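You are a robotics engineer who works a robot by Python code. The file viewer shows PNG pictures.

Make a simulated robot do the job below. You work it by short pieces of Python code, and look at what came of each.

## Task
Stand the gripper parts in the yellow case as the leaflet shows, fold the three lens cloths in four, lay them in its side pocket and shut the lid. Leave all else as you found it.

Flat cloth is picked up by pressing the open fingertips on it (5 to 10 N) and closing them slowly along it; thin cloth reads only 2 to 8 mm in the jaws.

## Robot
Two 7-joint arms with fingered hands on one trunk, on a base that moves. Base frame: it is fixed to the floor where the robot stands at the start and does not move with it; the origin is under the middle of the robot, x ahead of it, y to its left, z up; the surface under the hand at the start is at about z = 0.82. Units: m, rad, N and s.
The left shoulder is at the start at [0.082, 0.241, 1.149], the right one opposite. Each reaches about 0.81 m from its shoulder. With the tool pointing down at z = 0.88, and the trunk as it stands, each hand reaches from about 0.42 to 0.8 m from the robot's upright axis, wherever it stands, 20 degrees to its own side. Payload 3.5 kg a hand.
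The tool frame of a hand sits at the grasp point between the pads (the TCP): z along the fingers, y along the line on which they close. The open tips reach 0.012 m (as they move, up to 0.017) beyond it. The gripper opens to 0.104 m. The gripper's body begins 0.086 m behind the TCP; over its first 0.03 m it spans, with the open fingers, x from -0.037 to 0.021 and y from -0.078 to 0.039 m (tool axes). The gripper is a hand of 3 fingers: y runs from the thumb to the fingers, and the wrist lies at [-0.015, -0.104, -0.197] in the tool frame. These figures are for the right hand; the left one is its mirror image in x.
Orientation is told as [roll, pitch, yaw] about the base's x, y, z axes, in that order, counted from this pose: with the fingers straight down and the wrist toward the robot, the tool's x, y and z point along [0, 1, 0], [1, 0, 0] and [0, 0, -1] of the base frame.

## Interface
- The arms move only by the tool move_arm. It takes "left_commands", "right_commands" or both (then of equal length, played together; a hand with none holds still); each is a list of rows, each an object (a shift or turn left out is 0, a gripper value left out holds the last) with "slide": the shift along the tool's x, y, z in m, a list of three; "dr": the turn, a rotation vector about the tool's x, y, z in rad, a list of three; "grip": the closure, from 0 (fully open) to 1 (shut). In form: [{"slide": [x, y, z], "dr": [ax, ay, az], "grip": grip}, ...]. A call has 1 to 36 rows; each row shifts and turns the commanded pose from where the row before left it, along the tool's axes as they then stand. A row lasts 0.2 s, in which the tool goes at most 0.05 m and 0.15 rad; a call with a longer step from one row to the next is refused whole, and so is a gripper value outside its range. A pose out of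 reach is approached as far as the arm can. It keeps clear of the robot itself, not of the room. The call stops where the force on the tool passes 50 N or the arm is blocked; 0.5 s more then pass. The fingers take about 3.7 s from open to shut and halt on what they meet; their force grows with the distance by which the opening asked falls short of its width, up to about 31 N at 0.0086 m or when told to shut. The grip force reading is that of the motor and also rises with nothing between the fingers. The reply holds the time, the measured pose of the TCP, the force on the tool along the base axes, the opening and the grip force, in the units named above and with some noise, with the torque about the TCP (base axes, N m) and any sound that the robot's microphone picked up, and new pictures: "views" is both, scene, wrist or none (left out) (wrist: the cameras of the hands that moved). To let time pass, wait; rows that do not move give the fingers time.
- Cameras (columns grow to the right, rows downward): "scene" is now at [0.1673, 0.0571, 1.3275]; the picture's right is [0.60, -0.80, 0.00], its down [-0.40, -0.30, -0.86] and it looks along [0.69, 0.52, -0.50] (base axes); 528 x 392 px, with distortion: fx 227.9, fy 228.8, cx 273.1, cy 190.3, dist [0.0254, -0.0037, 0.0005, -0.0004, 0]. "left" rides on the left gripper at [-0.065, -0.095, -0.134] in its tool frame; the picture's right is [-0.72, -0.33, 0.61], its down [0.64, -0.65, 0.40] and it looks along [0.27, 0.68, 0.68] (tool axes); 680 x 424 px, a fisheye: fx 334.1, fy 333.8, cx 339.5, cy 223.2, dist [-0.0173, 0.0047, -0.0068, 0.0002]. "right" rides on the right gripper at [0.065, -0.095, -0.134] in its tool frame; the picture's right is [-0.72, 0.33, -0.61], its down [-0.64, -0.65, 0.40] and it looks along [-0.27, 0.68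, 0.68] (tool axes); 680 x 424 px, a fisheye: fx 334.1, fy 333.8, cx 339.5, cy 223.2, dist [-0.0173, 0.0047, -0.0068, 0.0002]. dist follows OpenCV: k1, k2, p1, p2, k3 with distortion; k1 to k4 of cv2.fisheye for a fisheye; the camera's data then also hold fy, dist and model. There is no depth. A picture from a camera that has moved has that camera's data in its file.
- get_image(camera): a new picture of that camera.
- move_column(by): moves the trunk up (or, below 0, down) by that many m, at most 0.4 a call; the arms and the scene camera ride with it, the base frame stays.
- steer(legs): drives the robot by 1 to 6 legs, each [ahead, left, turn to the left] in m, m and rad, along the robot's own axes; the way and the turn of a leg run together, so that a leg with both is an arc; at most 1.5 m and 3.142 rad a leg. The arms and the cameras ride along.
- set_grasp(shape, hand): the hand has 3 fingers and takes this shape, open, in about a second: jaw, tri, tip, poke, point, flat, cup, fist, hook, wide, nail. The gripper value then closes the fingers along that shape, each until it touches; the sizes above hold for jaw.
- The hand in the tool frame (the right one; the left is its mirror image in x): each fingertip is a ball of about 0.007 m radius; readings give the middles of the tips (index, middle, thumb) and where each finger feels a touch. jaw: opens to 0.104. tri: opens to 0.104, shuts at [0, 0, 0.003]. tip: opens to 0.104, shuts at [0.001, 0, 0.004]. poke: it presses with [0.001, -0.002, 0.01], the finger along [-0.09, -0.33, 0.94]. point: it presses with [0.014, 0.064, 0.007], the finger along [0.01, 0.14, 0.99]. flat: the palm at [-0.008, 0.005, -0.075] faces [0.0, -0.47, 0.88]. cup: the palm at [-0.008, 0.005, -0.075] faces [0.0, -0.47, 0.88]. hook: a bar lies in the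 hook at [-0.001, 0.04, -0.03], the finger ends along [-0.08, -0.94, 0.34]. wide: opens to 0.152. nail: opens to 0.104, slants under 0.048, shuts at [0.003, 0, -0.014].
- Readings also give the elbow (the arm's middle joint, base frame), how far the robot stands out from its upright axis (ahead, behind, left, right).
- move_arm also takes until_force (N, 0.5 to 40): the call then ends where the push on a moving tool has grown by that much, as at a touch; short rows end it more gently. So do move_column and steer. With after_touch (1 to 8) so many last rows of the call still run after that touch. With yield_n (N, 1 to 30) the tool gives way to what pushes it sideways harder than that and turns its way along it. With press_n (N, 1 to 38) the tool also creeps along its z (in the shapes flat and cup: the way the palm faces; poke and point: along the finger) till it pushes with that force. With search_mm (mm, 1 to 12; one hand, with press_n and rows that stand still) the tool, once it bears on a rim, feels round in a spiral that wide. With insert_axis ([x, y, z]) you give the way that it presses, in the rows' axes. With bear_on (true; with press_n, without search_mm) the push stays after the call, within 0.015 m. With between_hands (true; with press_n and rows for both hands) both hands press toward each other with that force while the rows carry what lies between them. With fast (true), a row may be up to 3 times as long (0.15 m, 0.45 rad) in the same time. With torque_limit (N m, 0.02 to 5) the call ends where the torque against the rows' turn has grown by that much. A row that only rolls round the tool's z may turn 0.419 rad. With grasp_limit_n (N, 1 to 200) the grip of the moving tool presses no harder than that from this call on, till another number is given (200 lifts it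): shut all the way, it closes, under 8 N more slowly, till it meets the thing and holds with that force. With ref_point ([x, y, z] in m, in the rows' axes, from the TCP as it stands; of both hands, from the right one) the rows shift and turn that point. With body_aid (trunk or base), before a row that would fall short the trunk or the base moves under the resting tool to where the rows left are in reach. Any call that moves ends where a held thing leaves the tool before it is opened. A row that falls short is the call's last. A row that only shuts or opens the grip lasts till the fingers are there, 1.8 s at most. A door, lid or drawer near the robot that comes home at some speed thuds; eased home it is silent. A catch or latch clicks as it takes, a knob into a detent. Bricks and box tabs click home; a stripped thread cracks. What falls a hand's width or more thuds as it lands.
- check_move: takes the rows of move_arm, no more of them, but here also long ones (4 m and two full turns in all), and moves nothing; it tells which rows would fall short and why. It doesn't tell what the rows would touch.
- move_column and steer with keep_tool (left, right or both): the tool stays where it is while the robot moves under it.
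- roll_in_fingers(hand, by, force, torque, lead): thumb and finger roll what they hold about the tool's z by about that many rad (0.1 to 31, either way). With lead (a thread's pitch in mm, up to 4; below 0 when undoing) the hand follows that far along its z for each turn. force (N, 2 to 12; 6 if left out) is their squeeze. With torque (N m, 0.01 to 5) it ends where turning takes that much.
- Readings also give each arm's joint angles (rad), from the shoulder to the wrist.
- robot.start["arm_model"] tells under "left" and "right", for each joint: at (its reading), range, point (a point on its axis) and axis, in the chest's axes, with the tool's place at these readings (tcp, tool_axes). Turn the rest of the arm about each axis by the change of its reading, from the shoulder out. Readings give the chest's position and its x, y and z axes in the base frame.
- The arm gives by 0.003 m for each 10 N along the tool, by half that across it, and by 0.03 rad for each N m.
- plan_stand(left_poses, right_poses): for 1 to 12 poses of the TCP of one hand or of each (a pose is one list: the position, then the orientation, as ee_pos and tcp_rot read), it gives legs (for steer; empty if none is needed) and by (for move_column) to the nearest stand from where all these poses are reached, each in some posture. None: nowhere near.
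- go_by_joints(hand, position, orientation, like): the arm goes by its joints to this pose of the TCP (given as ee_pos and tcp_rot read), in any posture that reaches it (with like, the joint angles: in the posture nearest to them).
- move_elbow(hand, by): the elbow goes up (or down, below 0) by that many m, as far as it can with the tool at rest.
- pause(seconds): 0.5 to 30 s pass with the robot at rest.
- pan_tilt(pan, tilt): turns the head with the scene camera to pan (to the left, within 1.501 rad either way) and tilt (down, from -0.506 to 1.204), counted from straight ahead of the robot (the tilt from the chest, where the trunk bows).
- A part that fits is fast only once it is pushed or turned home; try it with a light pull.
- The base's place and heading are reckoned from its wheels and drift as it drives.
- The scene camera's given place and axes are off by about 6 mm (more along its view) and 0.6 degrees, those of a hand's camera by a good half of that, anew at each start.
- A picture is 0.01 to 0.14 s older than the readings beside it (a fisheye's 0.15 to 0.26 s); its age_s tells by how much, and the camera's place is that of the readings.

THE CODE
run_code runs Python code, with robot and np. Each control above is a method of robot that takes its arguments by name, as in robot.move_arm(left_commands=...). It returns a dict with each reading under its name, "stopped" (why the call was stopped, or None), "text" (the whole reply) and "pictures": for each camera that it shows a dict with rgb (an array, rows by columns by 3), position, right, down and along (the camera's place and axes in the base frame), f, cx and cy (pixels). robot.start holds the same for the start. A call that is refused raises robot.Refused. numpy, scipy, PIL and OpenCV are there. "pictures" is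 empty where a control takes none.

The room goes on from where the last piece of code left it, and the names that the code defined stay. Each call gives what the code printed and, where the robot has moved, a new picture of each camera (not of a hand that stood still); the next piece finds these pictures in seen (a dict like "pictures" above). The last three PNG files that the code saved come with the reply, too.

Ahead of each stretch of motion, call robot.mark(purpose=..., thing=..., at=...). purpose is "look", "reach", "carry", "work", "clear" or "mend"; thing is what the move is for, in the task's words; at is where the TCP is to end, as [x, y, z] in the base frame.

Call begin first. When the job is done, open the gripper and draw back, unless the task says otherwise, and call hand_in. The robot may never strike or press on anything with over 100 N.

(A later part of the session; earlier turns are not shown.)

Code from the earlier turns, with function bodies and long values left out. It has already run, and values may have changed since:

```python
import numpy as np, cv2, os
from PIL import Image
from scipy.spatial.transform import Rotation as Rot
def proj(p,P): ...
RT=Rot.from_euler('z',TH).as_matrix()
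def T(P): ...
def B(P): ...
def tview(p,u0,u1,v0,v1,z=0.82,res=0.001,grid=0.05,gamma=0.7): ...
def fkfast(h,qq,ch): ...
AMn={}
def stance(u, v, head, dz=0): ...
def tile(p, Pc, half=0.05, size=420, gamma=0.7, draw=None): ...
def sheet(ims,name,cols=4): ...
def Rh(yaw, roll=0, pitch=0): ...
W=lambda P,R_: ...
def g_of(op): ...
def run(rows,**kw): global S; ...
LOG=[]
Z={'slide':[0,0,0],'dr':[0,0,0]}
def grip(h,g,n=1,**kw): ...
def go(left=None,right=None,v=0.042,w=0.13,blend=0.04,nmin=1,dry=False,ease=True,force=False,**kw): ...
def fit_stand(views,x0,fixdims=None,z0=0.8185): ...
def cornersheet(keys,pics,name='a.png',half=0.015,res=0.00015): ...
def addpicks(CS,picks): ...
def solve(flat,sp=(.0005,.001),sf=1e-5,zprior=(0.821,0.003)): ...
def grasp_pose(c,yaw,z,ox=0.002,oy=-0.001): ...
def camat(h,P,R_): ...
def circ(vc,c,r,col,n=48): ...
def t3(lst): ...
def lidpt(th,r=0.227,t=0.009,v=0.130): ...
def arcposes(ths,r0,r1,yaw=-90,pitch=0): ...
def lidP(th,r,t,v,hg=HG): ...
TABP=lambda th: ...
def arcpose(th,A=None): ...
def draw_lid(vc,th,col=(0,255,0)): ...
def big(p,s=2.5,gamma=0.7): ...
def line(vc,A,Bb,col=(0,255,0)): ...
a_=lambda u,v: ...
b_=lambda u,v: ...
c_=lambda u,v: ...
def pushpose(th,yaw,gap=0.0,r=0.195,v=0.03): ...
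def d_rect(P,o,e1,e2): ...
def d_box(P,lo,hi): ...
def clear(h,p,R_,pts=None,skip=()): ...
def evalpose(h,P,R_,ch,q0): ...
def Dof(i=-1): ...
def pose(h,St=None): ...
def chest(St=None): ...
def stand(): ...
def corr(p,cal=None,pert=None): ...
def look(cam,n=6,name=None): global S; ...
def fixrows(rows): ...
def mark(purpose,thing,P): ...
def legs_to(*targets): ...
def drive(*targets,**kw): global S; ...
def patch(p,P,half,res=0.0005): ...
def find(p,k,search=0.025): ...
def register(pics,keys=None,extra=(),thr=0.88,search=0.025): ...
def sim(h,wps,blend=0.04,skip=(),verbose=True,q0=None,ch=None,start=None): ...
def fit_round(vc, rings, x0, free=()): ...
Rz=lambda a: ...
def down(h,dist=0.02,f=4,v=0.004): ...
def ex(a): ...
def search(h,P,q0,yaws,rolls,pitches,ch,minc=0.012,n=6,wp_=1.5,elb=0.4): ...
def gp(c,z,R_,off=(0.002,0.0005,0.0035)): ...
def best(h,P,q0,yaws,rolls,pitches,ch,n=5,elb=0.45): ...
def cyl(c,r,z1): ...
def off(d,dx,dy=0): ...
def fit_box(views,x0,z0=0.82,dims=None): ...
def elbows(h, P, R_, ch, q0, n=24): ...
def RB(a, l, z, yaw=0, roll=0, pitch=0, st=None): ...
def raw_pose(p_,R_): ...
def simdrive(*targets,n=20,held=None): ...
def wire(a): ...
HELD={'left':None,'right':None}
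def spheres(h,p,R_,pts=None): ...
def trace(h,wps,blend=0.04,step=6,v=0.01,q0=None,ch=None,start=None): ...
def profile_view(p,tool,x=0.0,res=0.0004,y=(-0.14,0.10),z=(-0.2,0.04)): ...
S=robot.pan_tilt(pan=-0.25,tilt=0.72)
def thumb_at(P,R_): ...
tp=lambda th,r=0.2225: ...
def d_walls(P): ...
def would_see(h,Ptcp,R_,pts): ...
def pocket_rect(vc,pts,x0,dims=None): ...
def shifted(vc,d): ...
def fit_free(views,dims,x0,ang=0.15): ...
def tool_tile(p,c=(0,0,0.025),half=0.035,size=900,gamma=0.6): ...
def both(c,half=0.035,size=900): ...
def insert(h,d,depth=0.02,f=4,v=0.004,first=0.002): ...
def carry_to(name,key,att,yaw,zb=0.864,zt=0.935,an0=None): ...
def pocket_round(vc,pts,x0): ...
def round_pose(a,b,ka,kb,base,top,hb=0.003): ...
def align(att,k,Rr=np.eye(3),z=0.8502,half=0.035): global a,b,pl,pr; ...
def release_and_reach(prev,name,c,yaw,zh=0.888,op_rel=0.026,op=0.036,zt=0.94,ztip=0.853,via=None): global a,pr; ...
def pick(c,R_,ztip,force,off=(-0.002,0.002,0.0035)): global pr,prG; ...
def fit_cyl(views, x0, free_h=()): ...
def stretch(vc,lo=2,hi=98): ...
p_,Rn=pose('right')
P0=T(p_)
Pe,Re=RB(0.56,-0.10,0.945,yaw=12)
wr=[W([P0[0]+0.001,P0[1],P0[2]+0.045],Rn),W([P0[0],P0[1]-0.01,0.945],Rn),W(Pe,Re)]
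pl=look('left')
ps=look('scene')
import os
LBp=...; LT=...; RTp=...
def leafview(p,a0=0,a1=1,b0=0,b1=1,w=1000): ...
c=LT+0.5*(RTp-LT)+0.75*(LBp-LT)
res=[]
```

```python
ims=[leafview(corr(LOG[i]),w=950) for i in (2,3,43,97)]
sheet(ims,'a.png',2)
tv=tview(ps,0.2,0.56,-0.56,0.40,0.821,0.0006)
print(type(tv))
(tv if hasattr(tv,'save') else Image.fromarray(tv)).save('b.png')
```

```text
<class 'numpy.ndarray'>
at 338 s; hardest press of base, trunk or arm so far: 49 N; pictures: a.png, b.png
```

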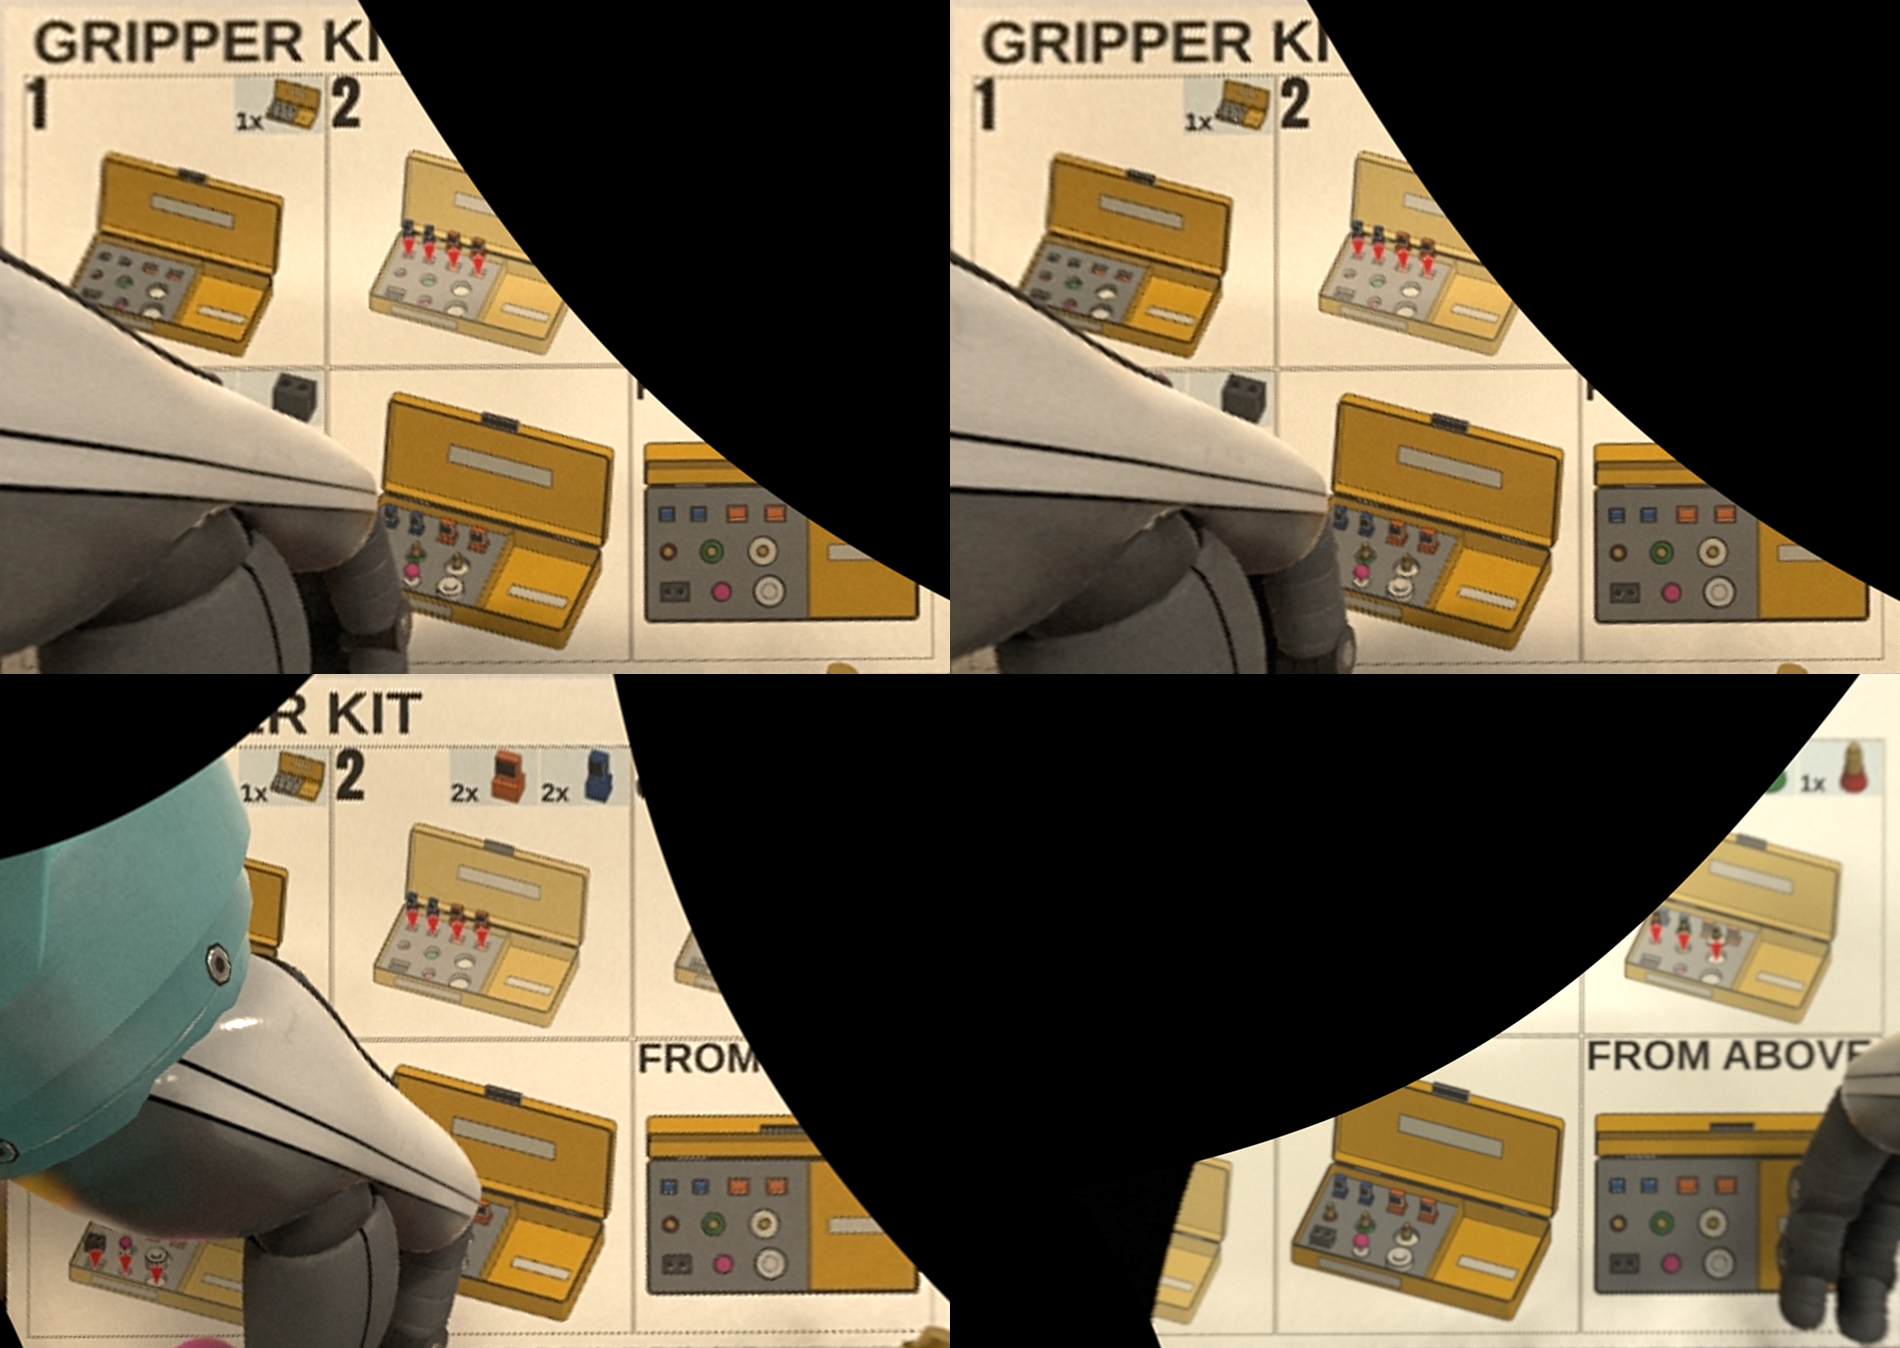

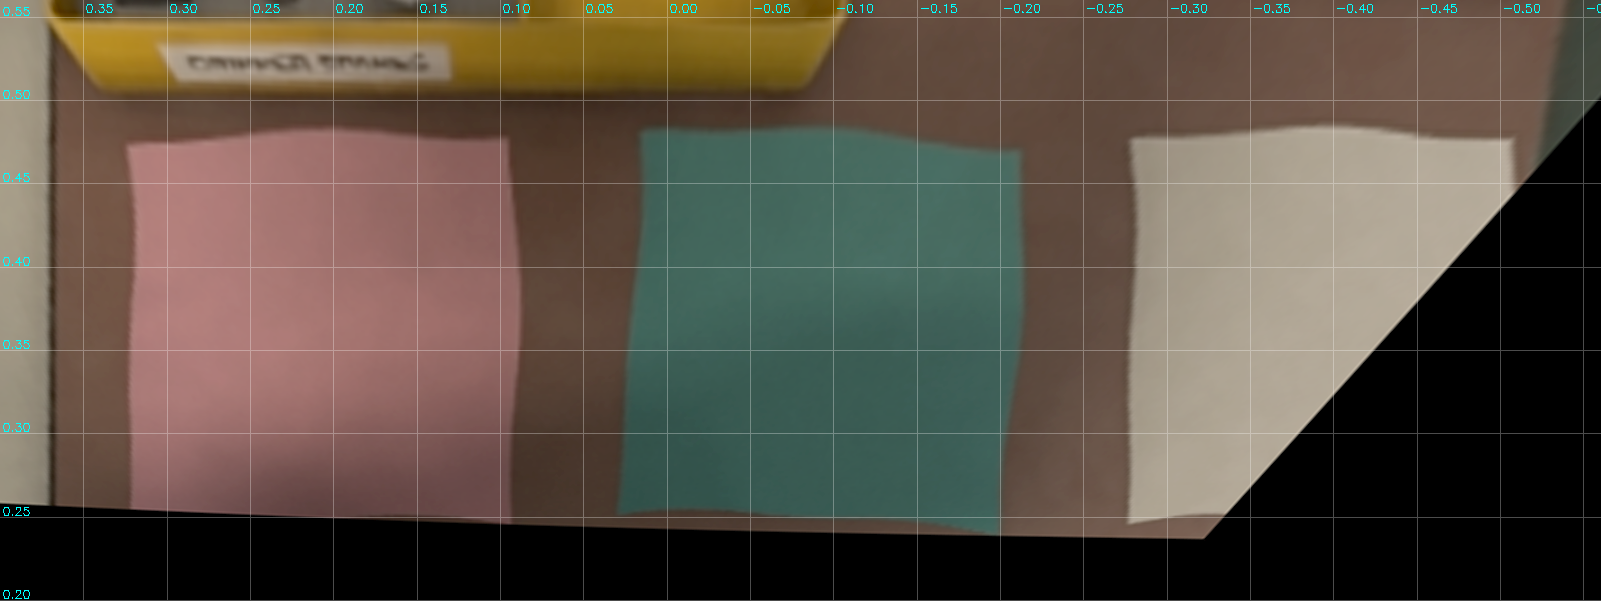

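```python
print(AMn['left']['lo'],AMn['left']['hi']); print(AMn['right']['lo'],AMn['right']['hi'])
def rel_now(h):
    st=stand(); p_,R_=pose(h); P=Rz(st[2]).T@(T(p_)-[st[0],st[1],0]); 
    return P,(RT@Rz(-st[2])@RT.T)@R_
def at_stance(h,st):
    P,R_=rel_now(h); return B(Rz(st[2])@P+[st[0],st[1],0]),(RT@Rz(st[2])@RT.T)@R_
def simseq(h,segs,st,q0=None,start=None,dz=0):
    ch=stance(*st,dz); start=start or at_stance(h,st); qq=np.array(S[h+'_joint angles']) if q0 is None else q0
    for nm,wps in segs:
        print('  ',h,nm,end=' '); qq=sim(h,wps,blend=0.03,q0=qq,ch=ch,start=start,skip=('table',)); start=wps[-1]
        pts=fkfast(h,qq,ch)[2]; print('        elbow',T(pts[3]).round(2),'wrist',T(pts[5]).round(2))
    return qq,start
for su in(-0.20,-0.24):
    st=(su,0.208,0); print(st)
    for h,sg,vv in(('left',-1,0.301),('right',1,0.117)):
        segs=[('pinch',[W([0.45,vv,0.9],Rh(12*sg)),W([0.45,vv,0.832],Rh(12*sg))]),
              ('fold',[W([0.375,vv,0.9],Rh(12*sg,0,-20)),W([0.29,vv,0.84],Rh(12*sg,0,-40))]),
              ('away',[W([0.25,vv,0.88],Rh(12*sg,0,-40))])]
        if h=='left':
            segs+=[('pinch2',[W([0.3,0.2,0.91],Rh(-60,0,-10)),W([0.31,0.125,0.88],Rh(-90)),W([0.31,0.125,0.832],Rh(-90))]),
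                   ('fold2',[W([0.31,0.208,0.9],Rh(-90,0,-20)),W([0.31,0.29,0.84],Rh(-90,0,-40))])]
        else:
            segs+=[('pinch2',[W([0.3,0.2,0.91],Rh(60,0,-10)),W([0.31,0.29,0.88],Rh(90)),W([0.31,0.29,0.832],Rh(90))]),
                   ('fold2',[W([0.31,0.208,0.9],Rh(90,0,-20)),W([0.31,0.125,0.84],Rh(90,0,-40))])]
        simseq(h,segs,st)
simdrive((-0.22,0.208,0))
```

```text
[-1.1519 -0.4014 -2.5656  0.0349 -2.8623 -2.0071 -3.002 ] [2.9671 2.5656 2.5656 2.5133 2.8623 2.0071 3.002 ]
[-1.1519 -0.4014 -2.5656  0.0349 -2.8623 -2.0071 -3.002 ] [2.9671 2.5656 2.5656 2.5133 2.8623 2.0071 3.002 ]
(-0.2, 0.208, 0)
   left pinch sim err 0.000 mg 0.17 [ 1.84  0.3  -2.17  1.31  1.14 -0.65  1.18] {'case': (0.017, 'finger', [0.45, 0.3, 0.83])}
        elbow [0.18 0.51 1.16] wrist [0.35 0.34 1.03]
   left fold sim err 0.000 mg 0.33 [ 1.51  0.58 -2.24  2.18 -0.46 -1.53  2.05] {'case': (0.028, 'finger', [0.44, 0.3, 0.84])}
        elbow [0.14 0.59 1.07] wrist [0.09 0.36 0.92]
   left away sim err 0.000 mg 0.12 [ 1.52  0.61 -2.21  2.4  -0.45 -1.68  1.95] {}
        elbow [0.13 0.6  1.07] wrist [0.05 0.36 0.96]
   left pinch2 sim err 0.000 mg 0.02 [ 1.95 -0.07 -2.4   1.23 -0.18  0.47  1.92] {}
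        elbow [0.18 0.41 1.19] wrist [0.33 0.23 1.03]
   left fold2 sim err 0.000 mg 0.22 [ 1.37  0.71 -1.74  1.29 -0.09  0.89  1.15] {}
        elbow [0.11 0.62 1.05] wrist [0.33 0.5  0.92]
   right pinch sim err 0.000 mg 0.69 [ 1.5   0.39 -1.58  1.31  0.87 -0.96  0.91] {'case': (0.017, 'finger', [0.45, 0.12, 0.83]), 'silver': (0.043, 'finger', [0.45, 0.12, 0.83])}
        elbow [ 0.16 -0.12  1.08] wrist [0.35 0.08 1.03]
   right fold sim err 0.000 mg 0.33 [ 1.08  0.72 -1.75  2.18 -0.59 -1.34  1.71] {'case': (0.028, 'finger', [0.44, 0.12, 0.84])}
        elbow [ 0.07 -0.21  0.99] wrist [0.09 0.06 0.92]
   right away sim err 0.000 mg 0.12 [ 1.08  0.75 -1.75  2.4  -0.57 -1.49  1.6 ] {}
        elbow [ 0.07 -0.22  1.  ] wrist [0.05 0.06 0.96]
   right pinch2 sim err 0.000 mg 0.11 [ 1.67  0.11 -1.89  1.23  2.03 -0.69 -0.7 ] {}
        elbow [ 0.18 -0.04  1.12] wrist [0.33 0.19 1.03]
   right fold2 sim err 0.000 mg 0.32 [ 1.06  0.69 -1.2   1.29  2.55 -0.98 -1.7 ] {}
        elbow [ 0.08 -0.2   1.  ] wrist [ 0.33 -0.08  0.92]
(-0.24, 0.208, 0)
   left pinch sim err 0.000 mg 0.18 [ 1.8   0.2  -2.18  1.03  1.39 -0.59  0.91] {'case': (0.017, 'finger', [0.45, 0.3, 0.83])}
        elbow [0.14 0.48 1.15] wrist [0.35 0.34 1.03]
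   left fold sim err 0.000 mg 0.33 [ 1.56  0.56 -2.23  2.07 -0.4  -1.41  2.1 ] {'case': (0.028, 'finger', [0.44, 0.3, 0.84])}
        elbow [0.1  0.59 1.08] wrist [0.09 0.36 0.92]
   left away sim err 0.000 mg 0.22 [ 1.6   0.61 -2.21  2.29 -0.37 -1.55  2.01] {}
        elbow [0.1 0.6 1.1] wrist [0.05 0.36 0.96]
   left pinch2 sim err 0.000 mg 0.03 [ 1.82 -0.08 -2.28  0.95 -0.35  0.66  1.96] {}
        elbow [0.14 0.4  1.15] wrist [0.33 0.23 1.03]
   left fold2 sim err 0.000 mg 0.32 [ 1.37  0.58 -1.71  1.02 -0.1   1.03  1.18] {}
        elbow [0.09 0.59 1.05] wrist [0.33 0.5  0.92]
   right pinch sim err 0.000 mg 0.68 [ 1.5   0.28 -1.55  1.03  0.98 -0.89  0.73] {'case': (0.017, 'finger', [0.45, 0.12, 0.83]), 'silver': (0.043, 'finger', [0.45, 0.12, 0.83])}
        elbow [ 0.13 -0.09  1.08] wrist [0.35 0.08 1.03]
   right fold sim err 0.000 mg 0.45 [ 1.09  0.7  -1.67  2.07 -0.53 -1.22  1.7 ] {'case': (0.028, 'finger', [0.44, 0.12, 0.84])}
        elbow [ 0.04 -0.21  1.  ] wrist [0.09 0.06 0.92]
   right away sim err 0.000 mg 0.22 [ 1.1   0.75 -1.66  2.29 -0.49 -1.37  1.6 ] {}
        elbow [ 0.03 -0.22  1.  ] wrist [0.05 0.06 0.96]
   right pinch2 sim err 0.000 mg 0.22 [ 1.61  0.03 -1.8   0.95  2.11 -0.83 -0.9 ] {}
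        elbow [ 0.14 -0.01  1.1 ] wrist [0.33 0.19 1.03]
   right fold2 sim err 0.000 mg 0.32 [ 1.13  0.55 -1.19  1.02  2.54 -1.11 -1.73] {}
        elbow [ 0.07 -0.17  1.  ] wrist [ 0.33 -0.08  0.92]
{('right', 'case'): (0.075, 'finger', [-0.08, 0.12, 0.14]), ('right', 'white'): (0.089, 'finger', [-0.01, 0.09, 0.2]), ('right', 'silver'): (0.085, 'finger', [-0.04, 0.1, 0.18]), 'tabletop': (0.06, [-0.01, 0.09, 0.2])} min u -0.14
at 338 s; hardest press of base, trunk or arm so far: 49 N; pictures: none, as the robot has not moved
```

```python
Pl=T(at_stance('left',(-0.23,0.208,0))[0])
mark('reach','pink lens cloth',Pl)
drive((-0.23,0.208,0))
ps=look('scene'); pr=look('right'); pl=look('left')
register([ps,pr,pl])
ps=corr(ps);pr=corr(pr);pl=corr(pl)
Image.fromarray(tview(ps,0.2,0.56,-0.3,0.40,0.821,0.0005)).save('a.png')
```

```text
legs [[-0.215  0.147 -0.212]]
t 339.8 stopped: None
left T [0.4079 0.4629 0.9349] rpy [ -0.1 -15.6 -30.5] F [0.9, 1.6, 0.7] op 0.0498 gf 0.1 q [ 2.2   0.86 -2.45  1.62  1.71 -0.14  0.18]
right T [0.3351 0.1053 0.9452] rpy [ 0.2 -0.1 11.4] F [-0.2, -0.2, 0.0] op 0.0321 gf 0.1 q [ 1.66  0.61 -1.51  1.86  0.94 -1.29  1.12]
  > hardest press of base, trunk or arm so far: 49 N
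  > stops so far: 1
stand [-0.221  0.209 -0.448] [0.69, 0.24, 0.53, 0.45]
   s146 B 0.95 [0.5 0.5]
   s146 D 0.92 [2.  0.5]
   s146 E 0.92 [-1.5 -0.5]
   s146 G 0.98 [-0.5  2.5]
   s146 H 0.98 [-1.  1.]
   r147 E 0.97 [3. 2.]
   l148 D 0.91 [ 0.5 -2. ]
   l148 E 0.99 [ 0.5 -2. ]
FR [ 0.021   0.0053 -0.0078] res [ 0.5  0.4  0.7  0.4 -1.8 -0.3 -0.2  1.1  0.1  0.1  1.8  2.1 -0.4 -1.9 -0.7 -1.9] stand [-0.2234  0.2064 -0.2169]
at 340 s; hardest press of base, trunk or arm so far: 49 N; pictures: scene, right, left, a.png
```

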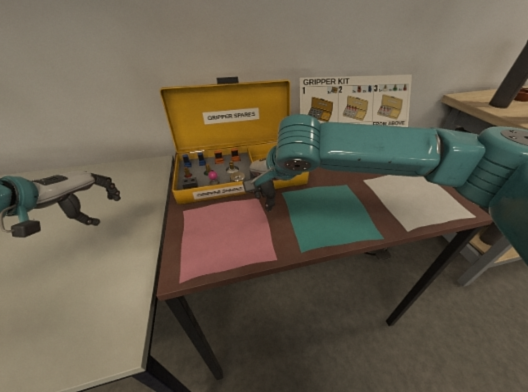

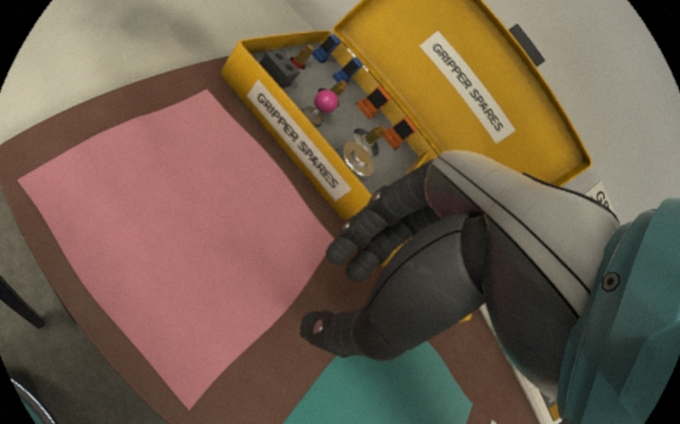

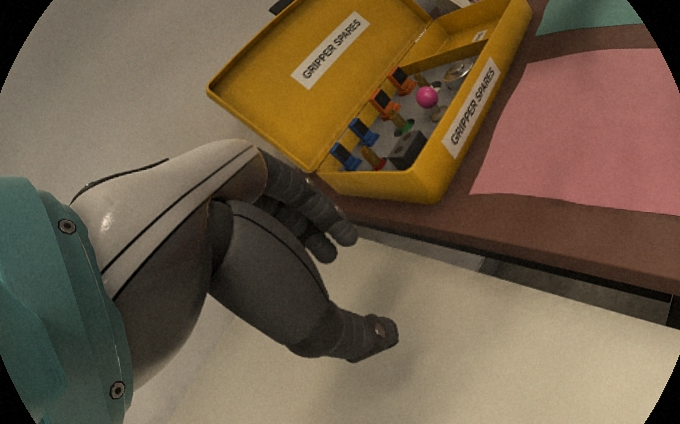

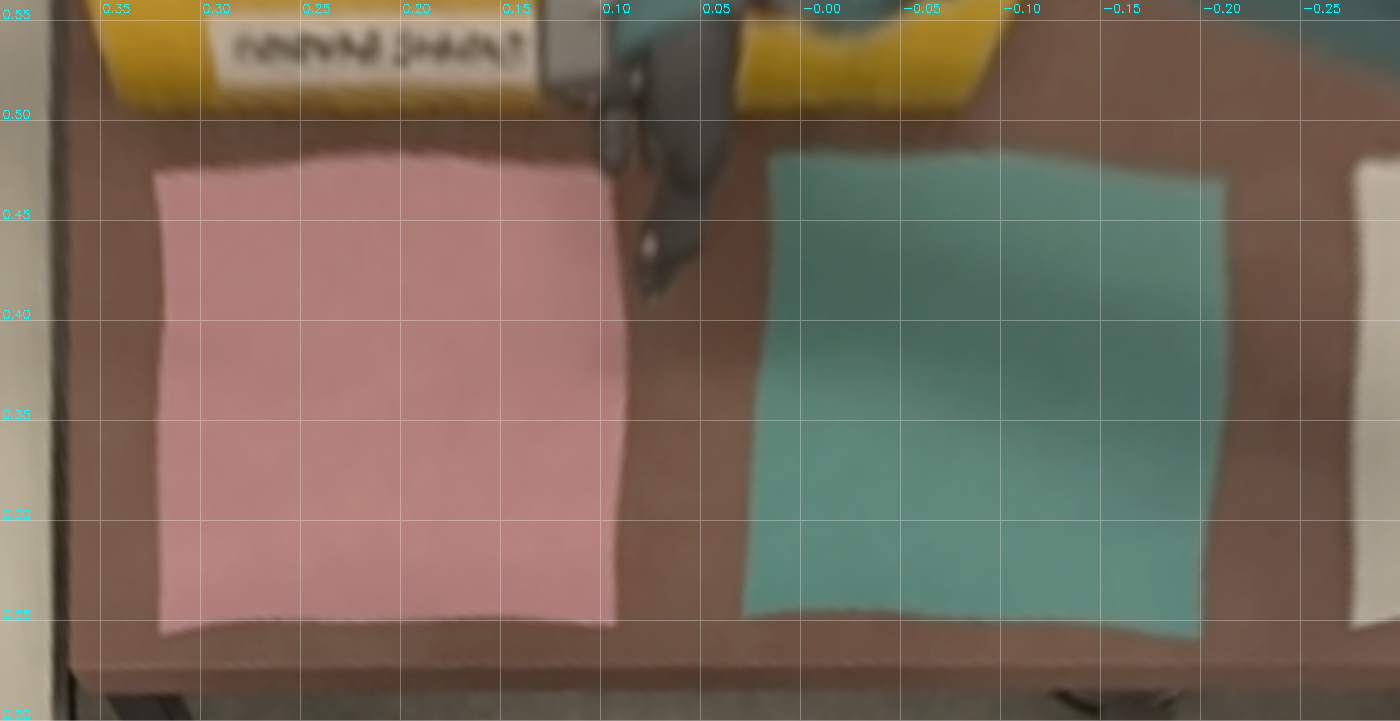

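```python
RL1=Rh(-12,0,-1); RR1=Rh(12,0,-1)
PL=np.array([0.4455,0.302,0.842]); PR=np.array([0.4485,0.111,0.842])
wl=[W(PL+[-0.004,0.01,0.045],RL1),W(PL,RL1)]; wr=[W(PR+[-0.008,0,0.045],RR1),W(PR,RR1)]
sim('left',wl,0.03); sim('right',wr,0.03)
mark('reach','pink lens cloth',PL-[0,0,0.01])
r=go(left=dict(wps=wl,grip=g_of(0.035)),right=dict(wps=wr,grip=g_of(0.035)),blend=0.03)
pr=look('right'); pl=look('left')
print(S['left_fingertips'],S['right_fingertips'],T(np.array(S['left_elbow'])),T(np.array(S['right_elbow'])))
def tipsT(h):
    p_,R_=pose(h); return np.array([T(p_+R_@np.array(t)) for t in S[h+'_fingertips']])
print(tipsT('left'),tipsT('right'))
sheet([tview(pl,0.39,0.53,0.23,0.37,0.821,0.0002,0.02),tview(pr,0.39,0.53,0.04,0.18,0.821,0.0002,0.02)],'a.png',2)
```

```text
sim err 0.000 mg 0.17 [ 1.82  0.28 -2.16  1.2   1.22 -0.62  1.07] {'case': (0.025, 'finger', [0.45, 0.3, 0.84]), 'table': (0.028, 'finger', [0.45, 0.3, 0.84])}
sim err 0.000 mg 0.70 [ 1.51  0.34 -1.56  1.16  0.92 -0.91  0.82] {'case': (0.022, 'finger', [0.45, 0.11, 0.84]), 'table': (0.028, 'finger', [0.45, 0.11, 0.84])}
check(7 rows): every row is in reach
t 342.8 stopped: None
left T [0.4459 0.302  0.8427] rpy [  0.  -1. -12.] F [-2.4, 0.3, 1.9] op 0.0351 gf 0.0 q [ 1.81  0.28 -2.13  1.2   1.21 -0.63  1.06]
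right T [0.4476 0.1109 0.8416] rpy [ 0.2 -1.1 12.2] F [-2.5, -1.1, 0.4] op 0.0338 gf 0.0 q [ 1.51  0.35 -1.56  1.17  0.92 -0.91  0.82]
  > left_touch: [-, [0.0131, 0.058, -0.031], -]
  > right_touch: [-, [-0.0127, 0.0577, -0.0326], -]
  > left joints allow a turn about the tool's z of: [0.175, -1.222]
  > right joints allow a turn about the tool's z of: [1.222, -0.873]
  > hardest press of base, trunk or arm so far: 49 N
  > stops so far: 1
[[-0.0062, 0.0249, 0.0035], [0.0114, 0.0236, 0.004], [0.0003, -0.0249, 0.0031]] [[0.0061, 0.0243, 0.0035], [-0.0116, 0.0249, 0.0049], [-0.0009, -0.0253, 0.0031]] [0.1283 0.5091 1.157 ] [ 0.1196 -0.1078  1.084 ]
[[0.4692 0.2907 0.8395]
 [0.4716 0.3082 0.839 ]
 [0.4218 0.3074 0.8389]] [[0.4697 0.1227 0.8385]
 [0.4741 0.1055 0.837 ]
 [0.4227 0.1053 0.8379]]
at 343 s; hardest press of base, trunk or arm so far: 49 N; pictures: scene, right, left, a.png
```

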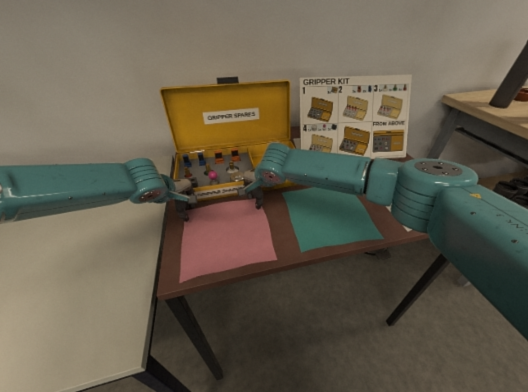

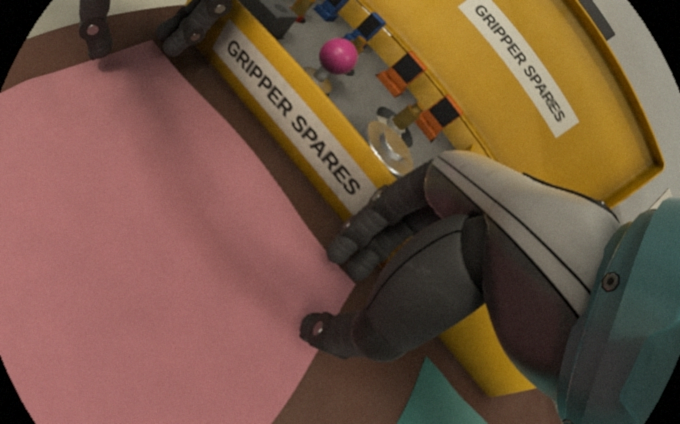

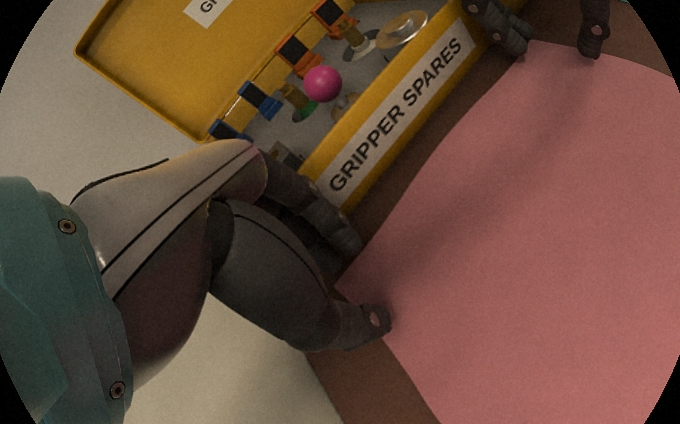

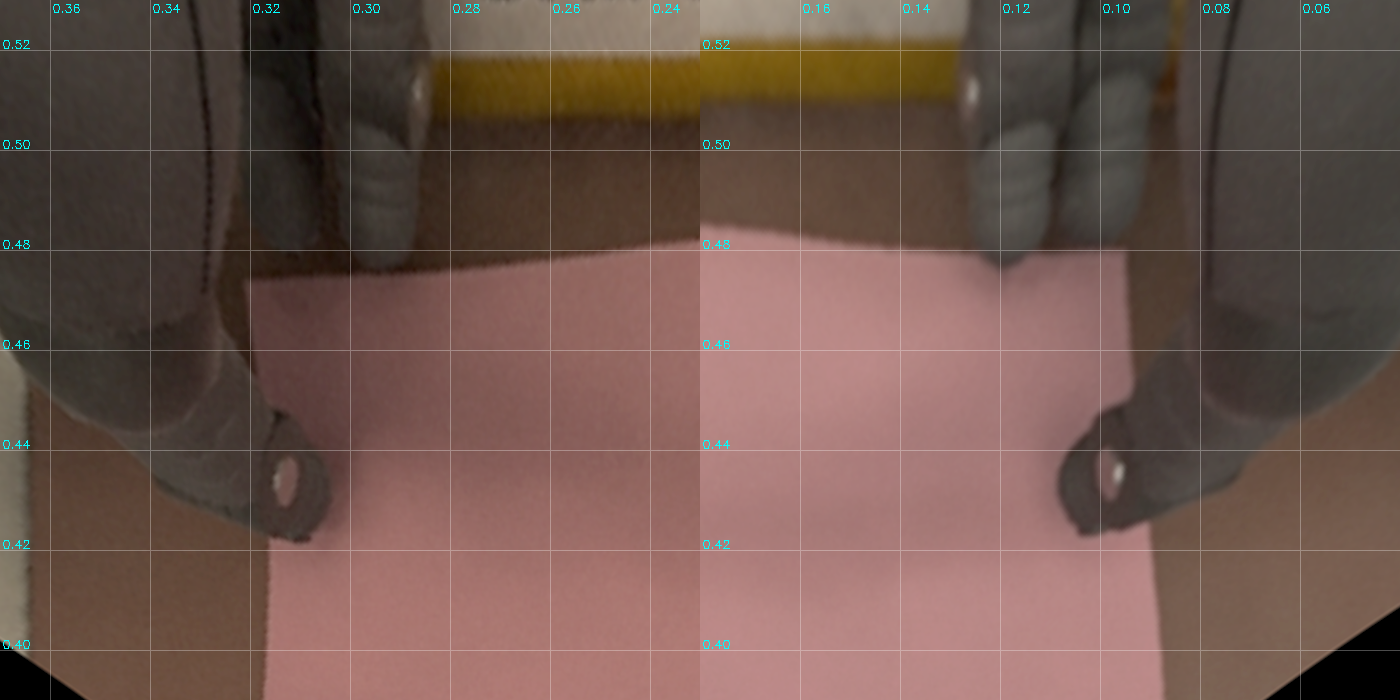

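```python
PL=np.array([0.4415,0.302,0.8338]); PR=np.array([0.4435,0.1115,0.8338])
mark('reach','pink lens cloth',PL)
r=go(left=dict(wps=[W(PL+[0,0,0.007],RL1),W(PL,RL1)]),right=dict(wps=[W(PR+[0,0,0.007],RR1),W(PR,RR1)]),blend=0.002,v=0.008,ease=False)
mark('work','pink lens cloth',PL)
r=run({'left':[dict(Z),dict(Z)],'right':[dict(Z),dict(Z)]},press_n=7,grasp_limit_n=25)
print(tipsT('left'),tipsT('right'))
```

```text
check(2 rows): every row is in reach
t 344.2 stopped: None
left T [0.4421 0.302  0.8335] rpy [  0.1  -1.  -12. ] F [0.0, 0.4, 0.4] op 0.0355 gf 0.1 q [ 1.8   0.29 -2.14  1.21  1.17 -0.63  1.09]
right T [0.4441 0.1108 0.8344] rpy [-0.3 -0.8 11.8] F [0.2, -0.2, 0.4] op 0.0349 gf 0.1 q [ 1.5   0.35 -1.57  1.18  0.9  -0.92  0.84]
  > left joints allow a turn about the tool's z of: [0.175, -1.222]
  > right joints allow a turn about the tool's z of: [1.222, -0.873]
  > hardest press of base, trunk or arm so far: 49 N
  > stops so far: 1
t 345.0 stopped: None
left T [0.4417 0.3016 0.8322] rpy [  0.   -0.9 -12. ] F [-0.5, 0.9, 6.7] op 0.0359 gf 0.1 q [ 1.79  0.28 -2.13  1.2   1.18 -0.63  1.08]
right T [0.4445 0.1106 0.8332] rpy [-0.3 -0.9 11.9] F [-0.2, -0.9, 7.1] op 0.0349 gf 0.0 q [ 1.49  0.34 -1.57  1.17  0.9  -0.91  0.84]
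  > left_mean force: [-0.37, 0.57, 3.86]
  > right_mean force: [0.04, -0.55, 3.86]
  > left joints allow a turn about the tool's z of: [0.175, -1.222]
  > right joints allow a turn about the tool's z of: [1.222, -0.873]
  > hardest press of base, trunk or arm so far: 49 N
  > stops so far: 1
[[0.4648 0.2904 0.8291]
 [0.4674 0.3068 0.8284]
 [0.4174 0.3071 0.8287]] [[0.4671 0.1216 0.8301]
 [0.4713 0.1044 0.8288]
 [0.42   0.1045 0.8297]]
at 345 s; hardest press of base, trunk or arm so far: 49 N; pictures: scene, right, left
```

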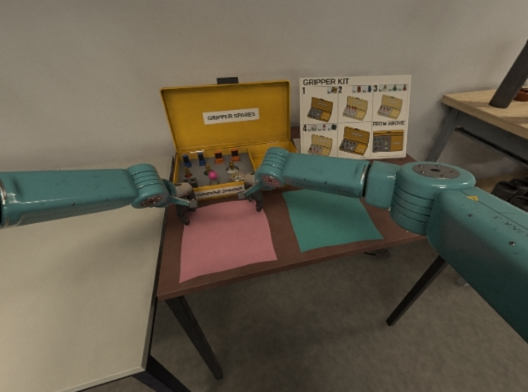

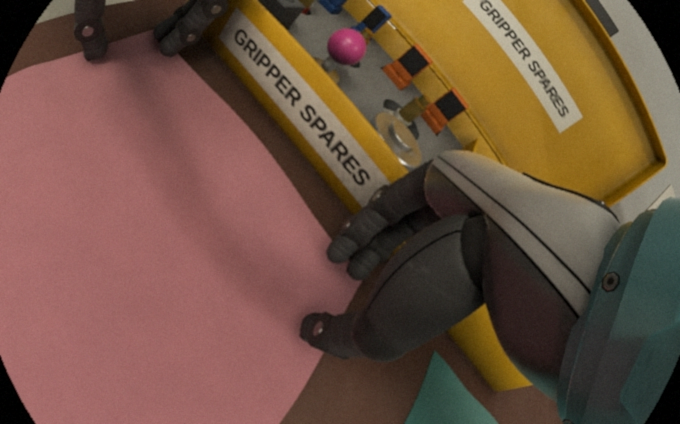

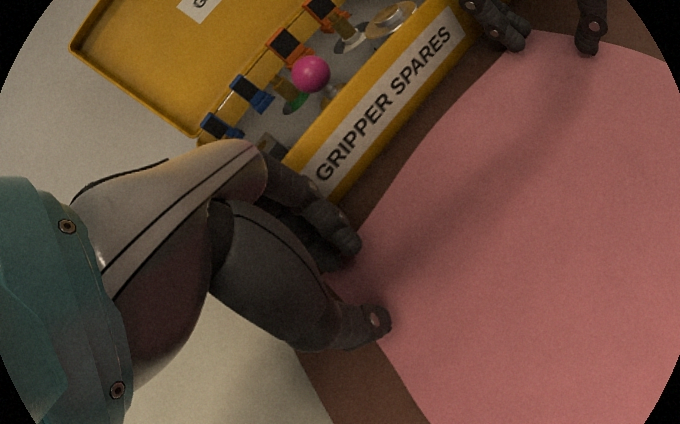

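```python
print(S.get('left_touch'),S.get('right_touch'))
def close_rows(op,step=0.004):
    n=int(np.ceil(op/step)); g0=g_of(op)
    return [dict(Z,grip=float(min(1.0,g0+(1-g0)*(k+1)/n))) for k in range(n)]+[dict(Z)]
rows=close_rows(0.0352)
r=run({'left':rows,'right':rows},press_n=7)
pr=look('right'); pl=look('left')
print(tipsT('left'),tipsT('right'))
a=tile(pl,B([0.44,0.295,0.83]),0.06,800,0.7); b=tile(pr,B([0.44,0.118,0.83]),0.06,800,0.7)
c=tile(pr,B([0.44,0.295,0.83]),0.06,800,0.7); d=tile(pl,B([0.44,0.118,0.83]),0.06,800,0.7)
sheet([a,b,c,d],'a.png',2)
```

```text
None None
t 349.9 stopped: None
left T [0.442  0.3016 0.8307] rpy [ -0.1  -1.3 -12. ] F [0.8, 1.6, 8.6] op 0.0036 gf 24.8 q [ 1.78  0.28 -2.13  1.2   1.16 -0.62  1.1 ]
right T [0.4447 0.1128 0.8319] rpy [-0.1 -1.2 11.9] F [-1.4, 0.8, 7.4] op 0.0053 gf 25.1 q [ 1.48  0.34 -1.56  1.17  0.89 -0.9   0.84]
  > left_mean force: [0.17, 0.51, 6.72]
  > left_touch: [[-0.0093, 0.0082, 0.0117], -, -]
  > right_mean force: [-0.26, 0.4, 6.59]
  > left joints allow a turn about the tool's z of: [0.175, -1.222]
  > right joints allow a turn about the tool's z of: [1.222, -0.873]
  > hardest press of base, trunk or arm so far: 49 N
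  > stops so far: 1
[[0.4474 0.291  0.8276]
 [0.4488 0.3089 0.8295]
 [0.4396 0.3002 0.8313]] [[0.4528 0.1161 0.8295]
 [0.4535 0.1031 0.83  ]
 [0.4423 0.1099 0.8304]]
at 351 s; hardest press of base, trunk or arm so far: 49 N; pictures: scene, right, left, a.png
```

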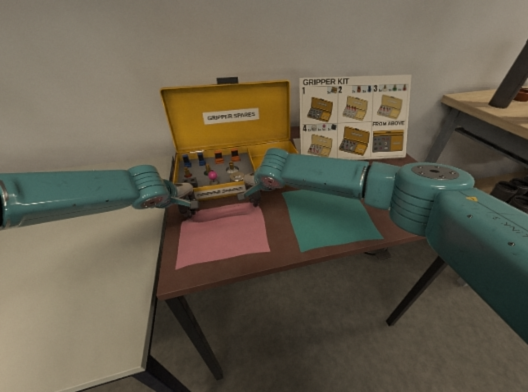

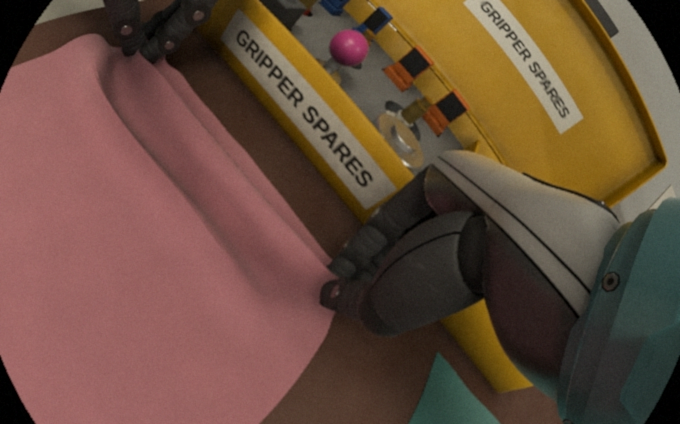

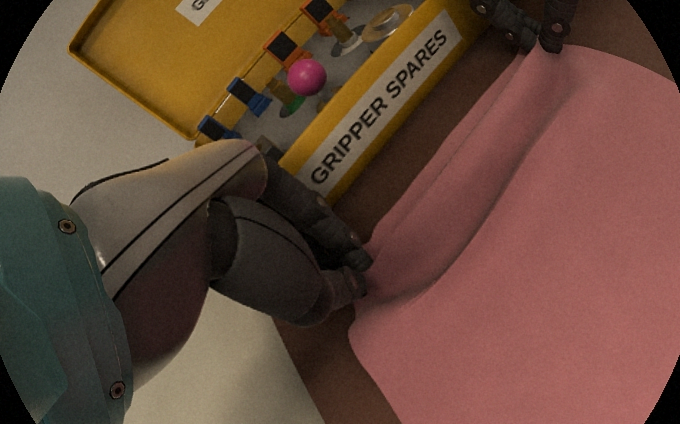

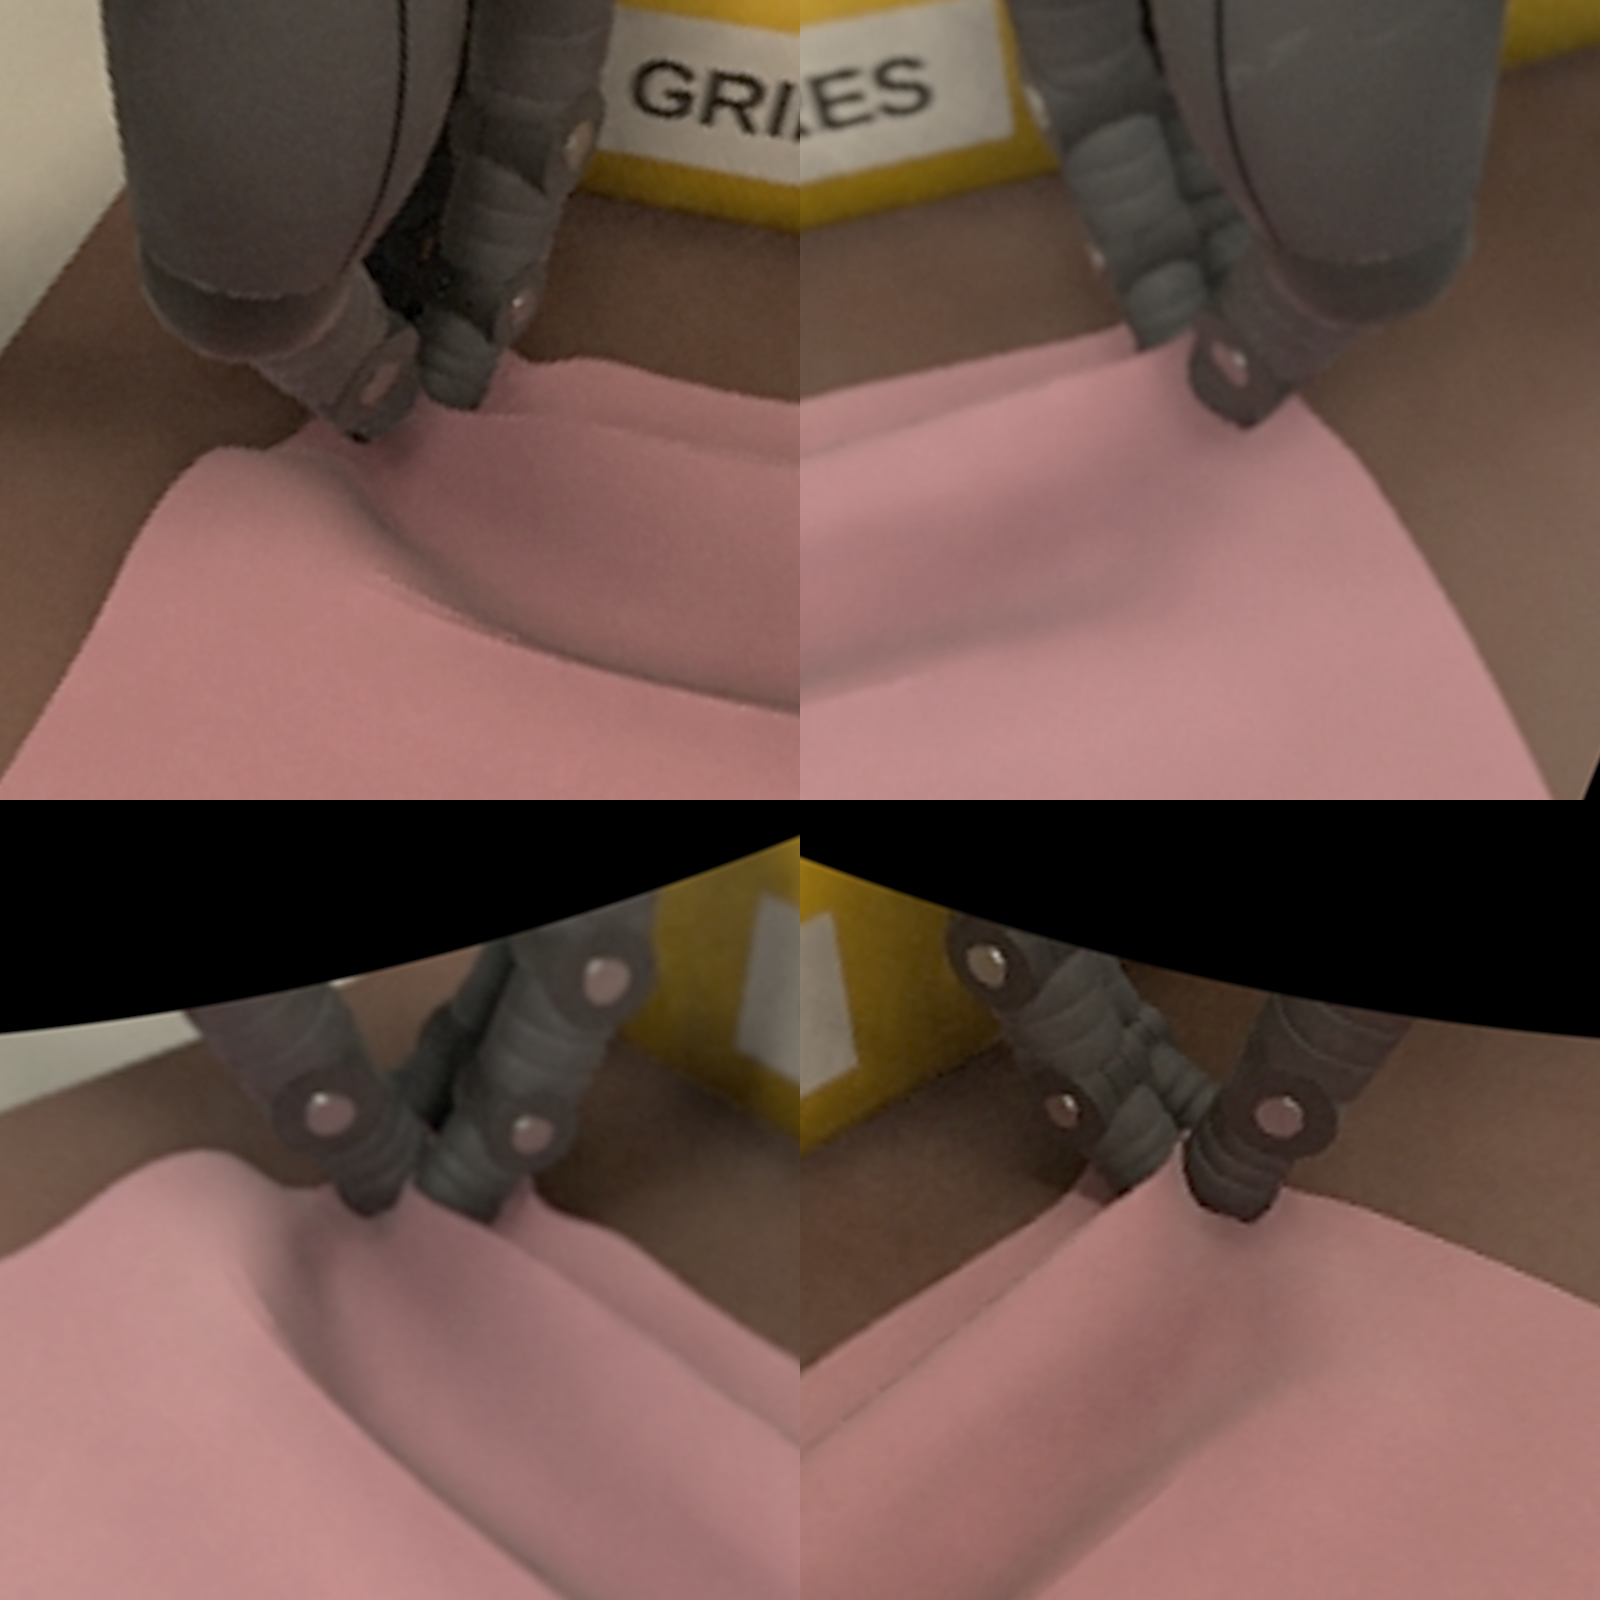

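```python
def Rf(sg,p): # yaw about vertical, then lean about the fold line (v axis)
    return (RT@Rot.from_euler('y',np.radians(p)).as_matrix()@RT.T)@Rh(12*sg,0,-1)
print((RT.T@Rf(1,-30))[:,2])
wl=[W([0.440,0.302,0.842],Rf(-1,0)),W([0.428,0.302,0.862],Rf(-1,-5))]; wr=[W([0.4425,0.112,0.843],Rf(1,0)),W([0.430,0.112,0.862],Rf(1,-5))]
mark('work','pink lens cloth',[0.29,0.302,0.84])
r=go(left=dict(wps=wl),right=dict(wps=wr),blend=0.01,v=0.012)
pr=look('right'); pl=look('left'); ps=look('scene')
def four(half=0.06,size=700):
    L=T(pose('left')[0])-[0,0.007,0.008]; R_=T(pose('right')[0])-[0,-0.007,0.008]
    sheet([tile(pl,B(L),half,size,0.7),tile(pr,B(R_),half,size,0.7),tile(pr,B(L),half,size,0.7),tile(pl,B(R_),half,size,0.7)],'a.png',2)
four()
```

```text
[ 0.5147  0.0036 -0.8574]
check(3 rows): every row is in reach
t 351.7 stopped: None
left T [0.4274 0.3032 0.8567] rpy [  1.4  -5.6 -12.2] F [2.6, -2.6, 0.5] op 0.0017 gf 24.8 q [ 1.85  0.37 -2.12  1.42  0.92 -0.7   1.32]
right T [0.4294 0.1125 0.8566] rpy [-1.1 -5.6 12. ] F [-1.9, 3.1, -0.2] op 0.0046 gf 24.7 q [ 1.5   0.43 -1.56  1.39  0.74 -0.97  0.99]
  > left joints allow a turn about the tool's z of: [0.349, -1.571]
  > right joints allow a turn about the tool's z of: [1.396, -1.222]
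  > hardest press of base, trunk or arm so far: 49 N
  > stops so far: 1
at 352 s; hardest press of base, trunk or arm so far: 49 N; pictures: scene, right, left, a.png
```

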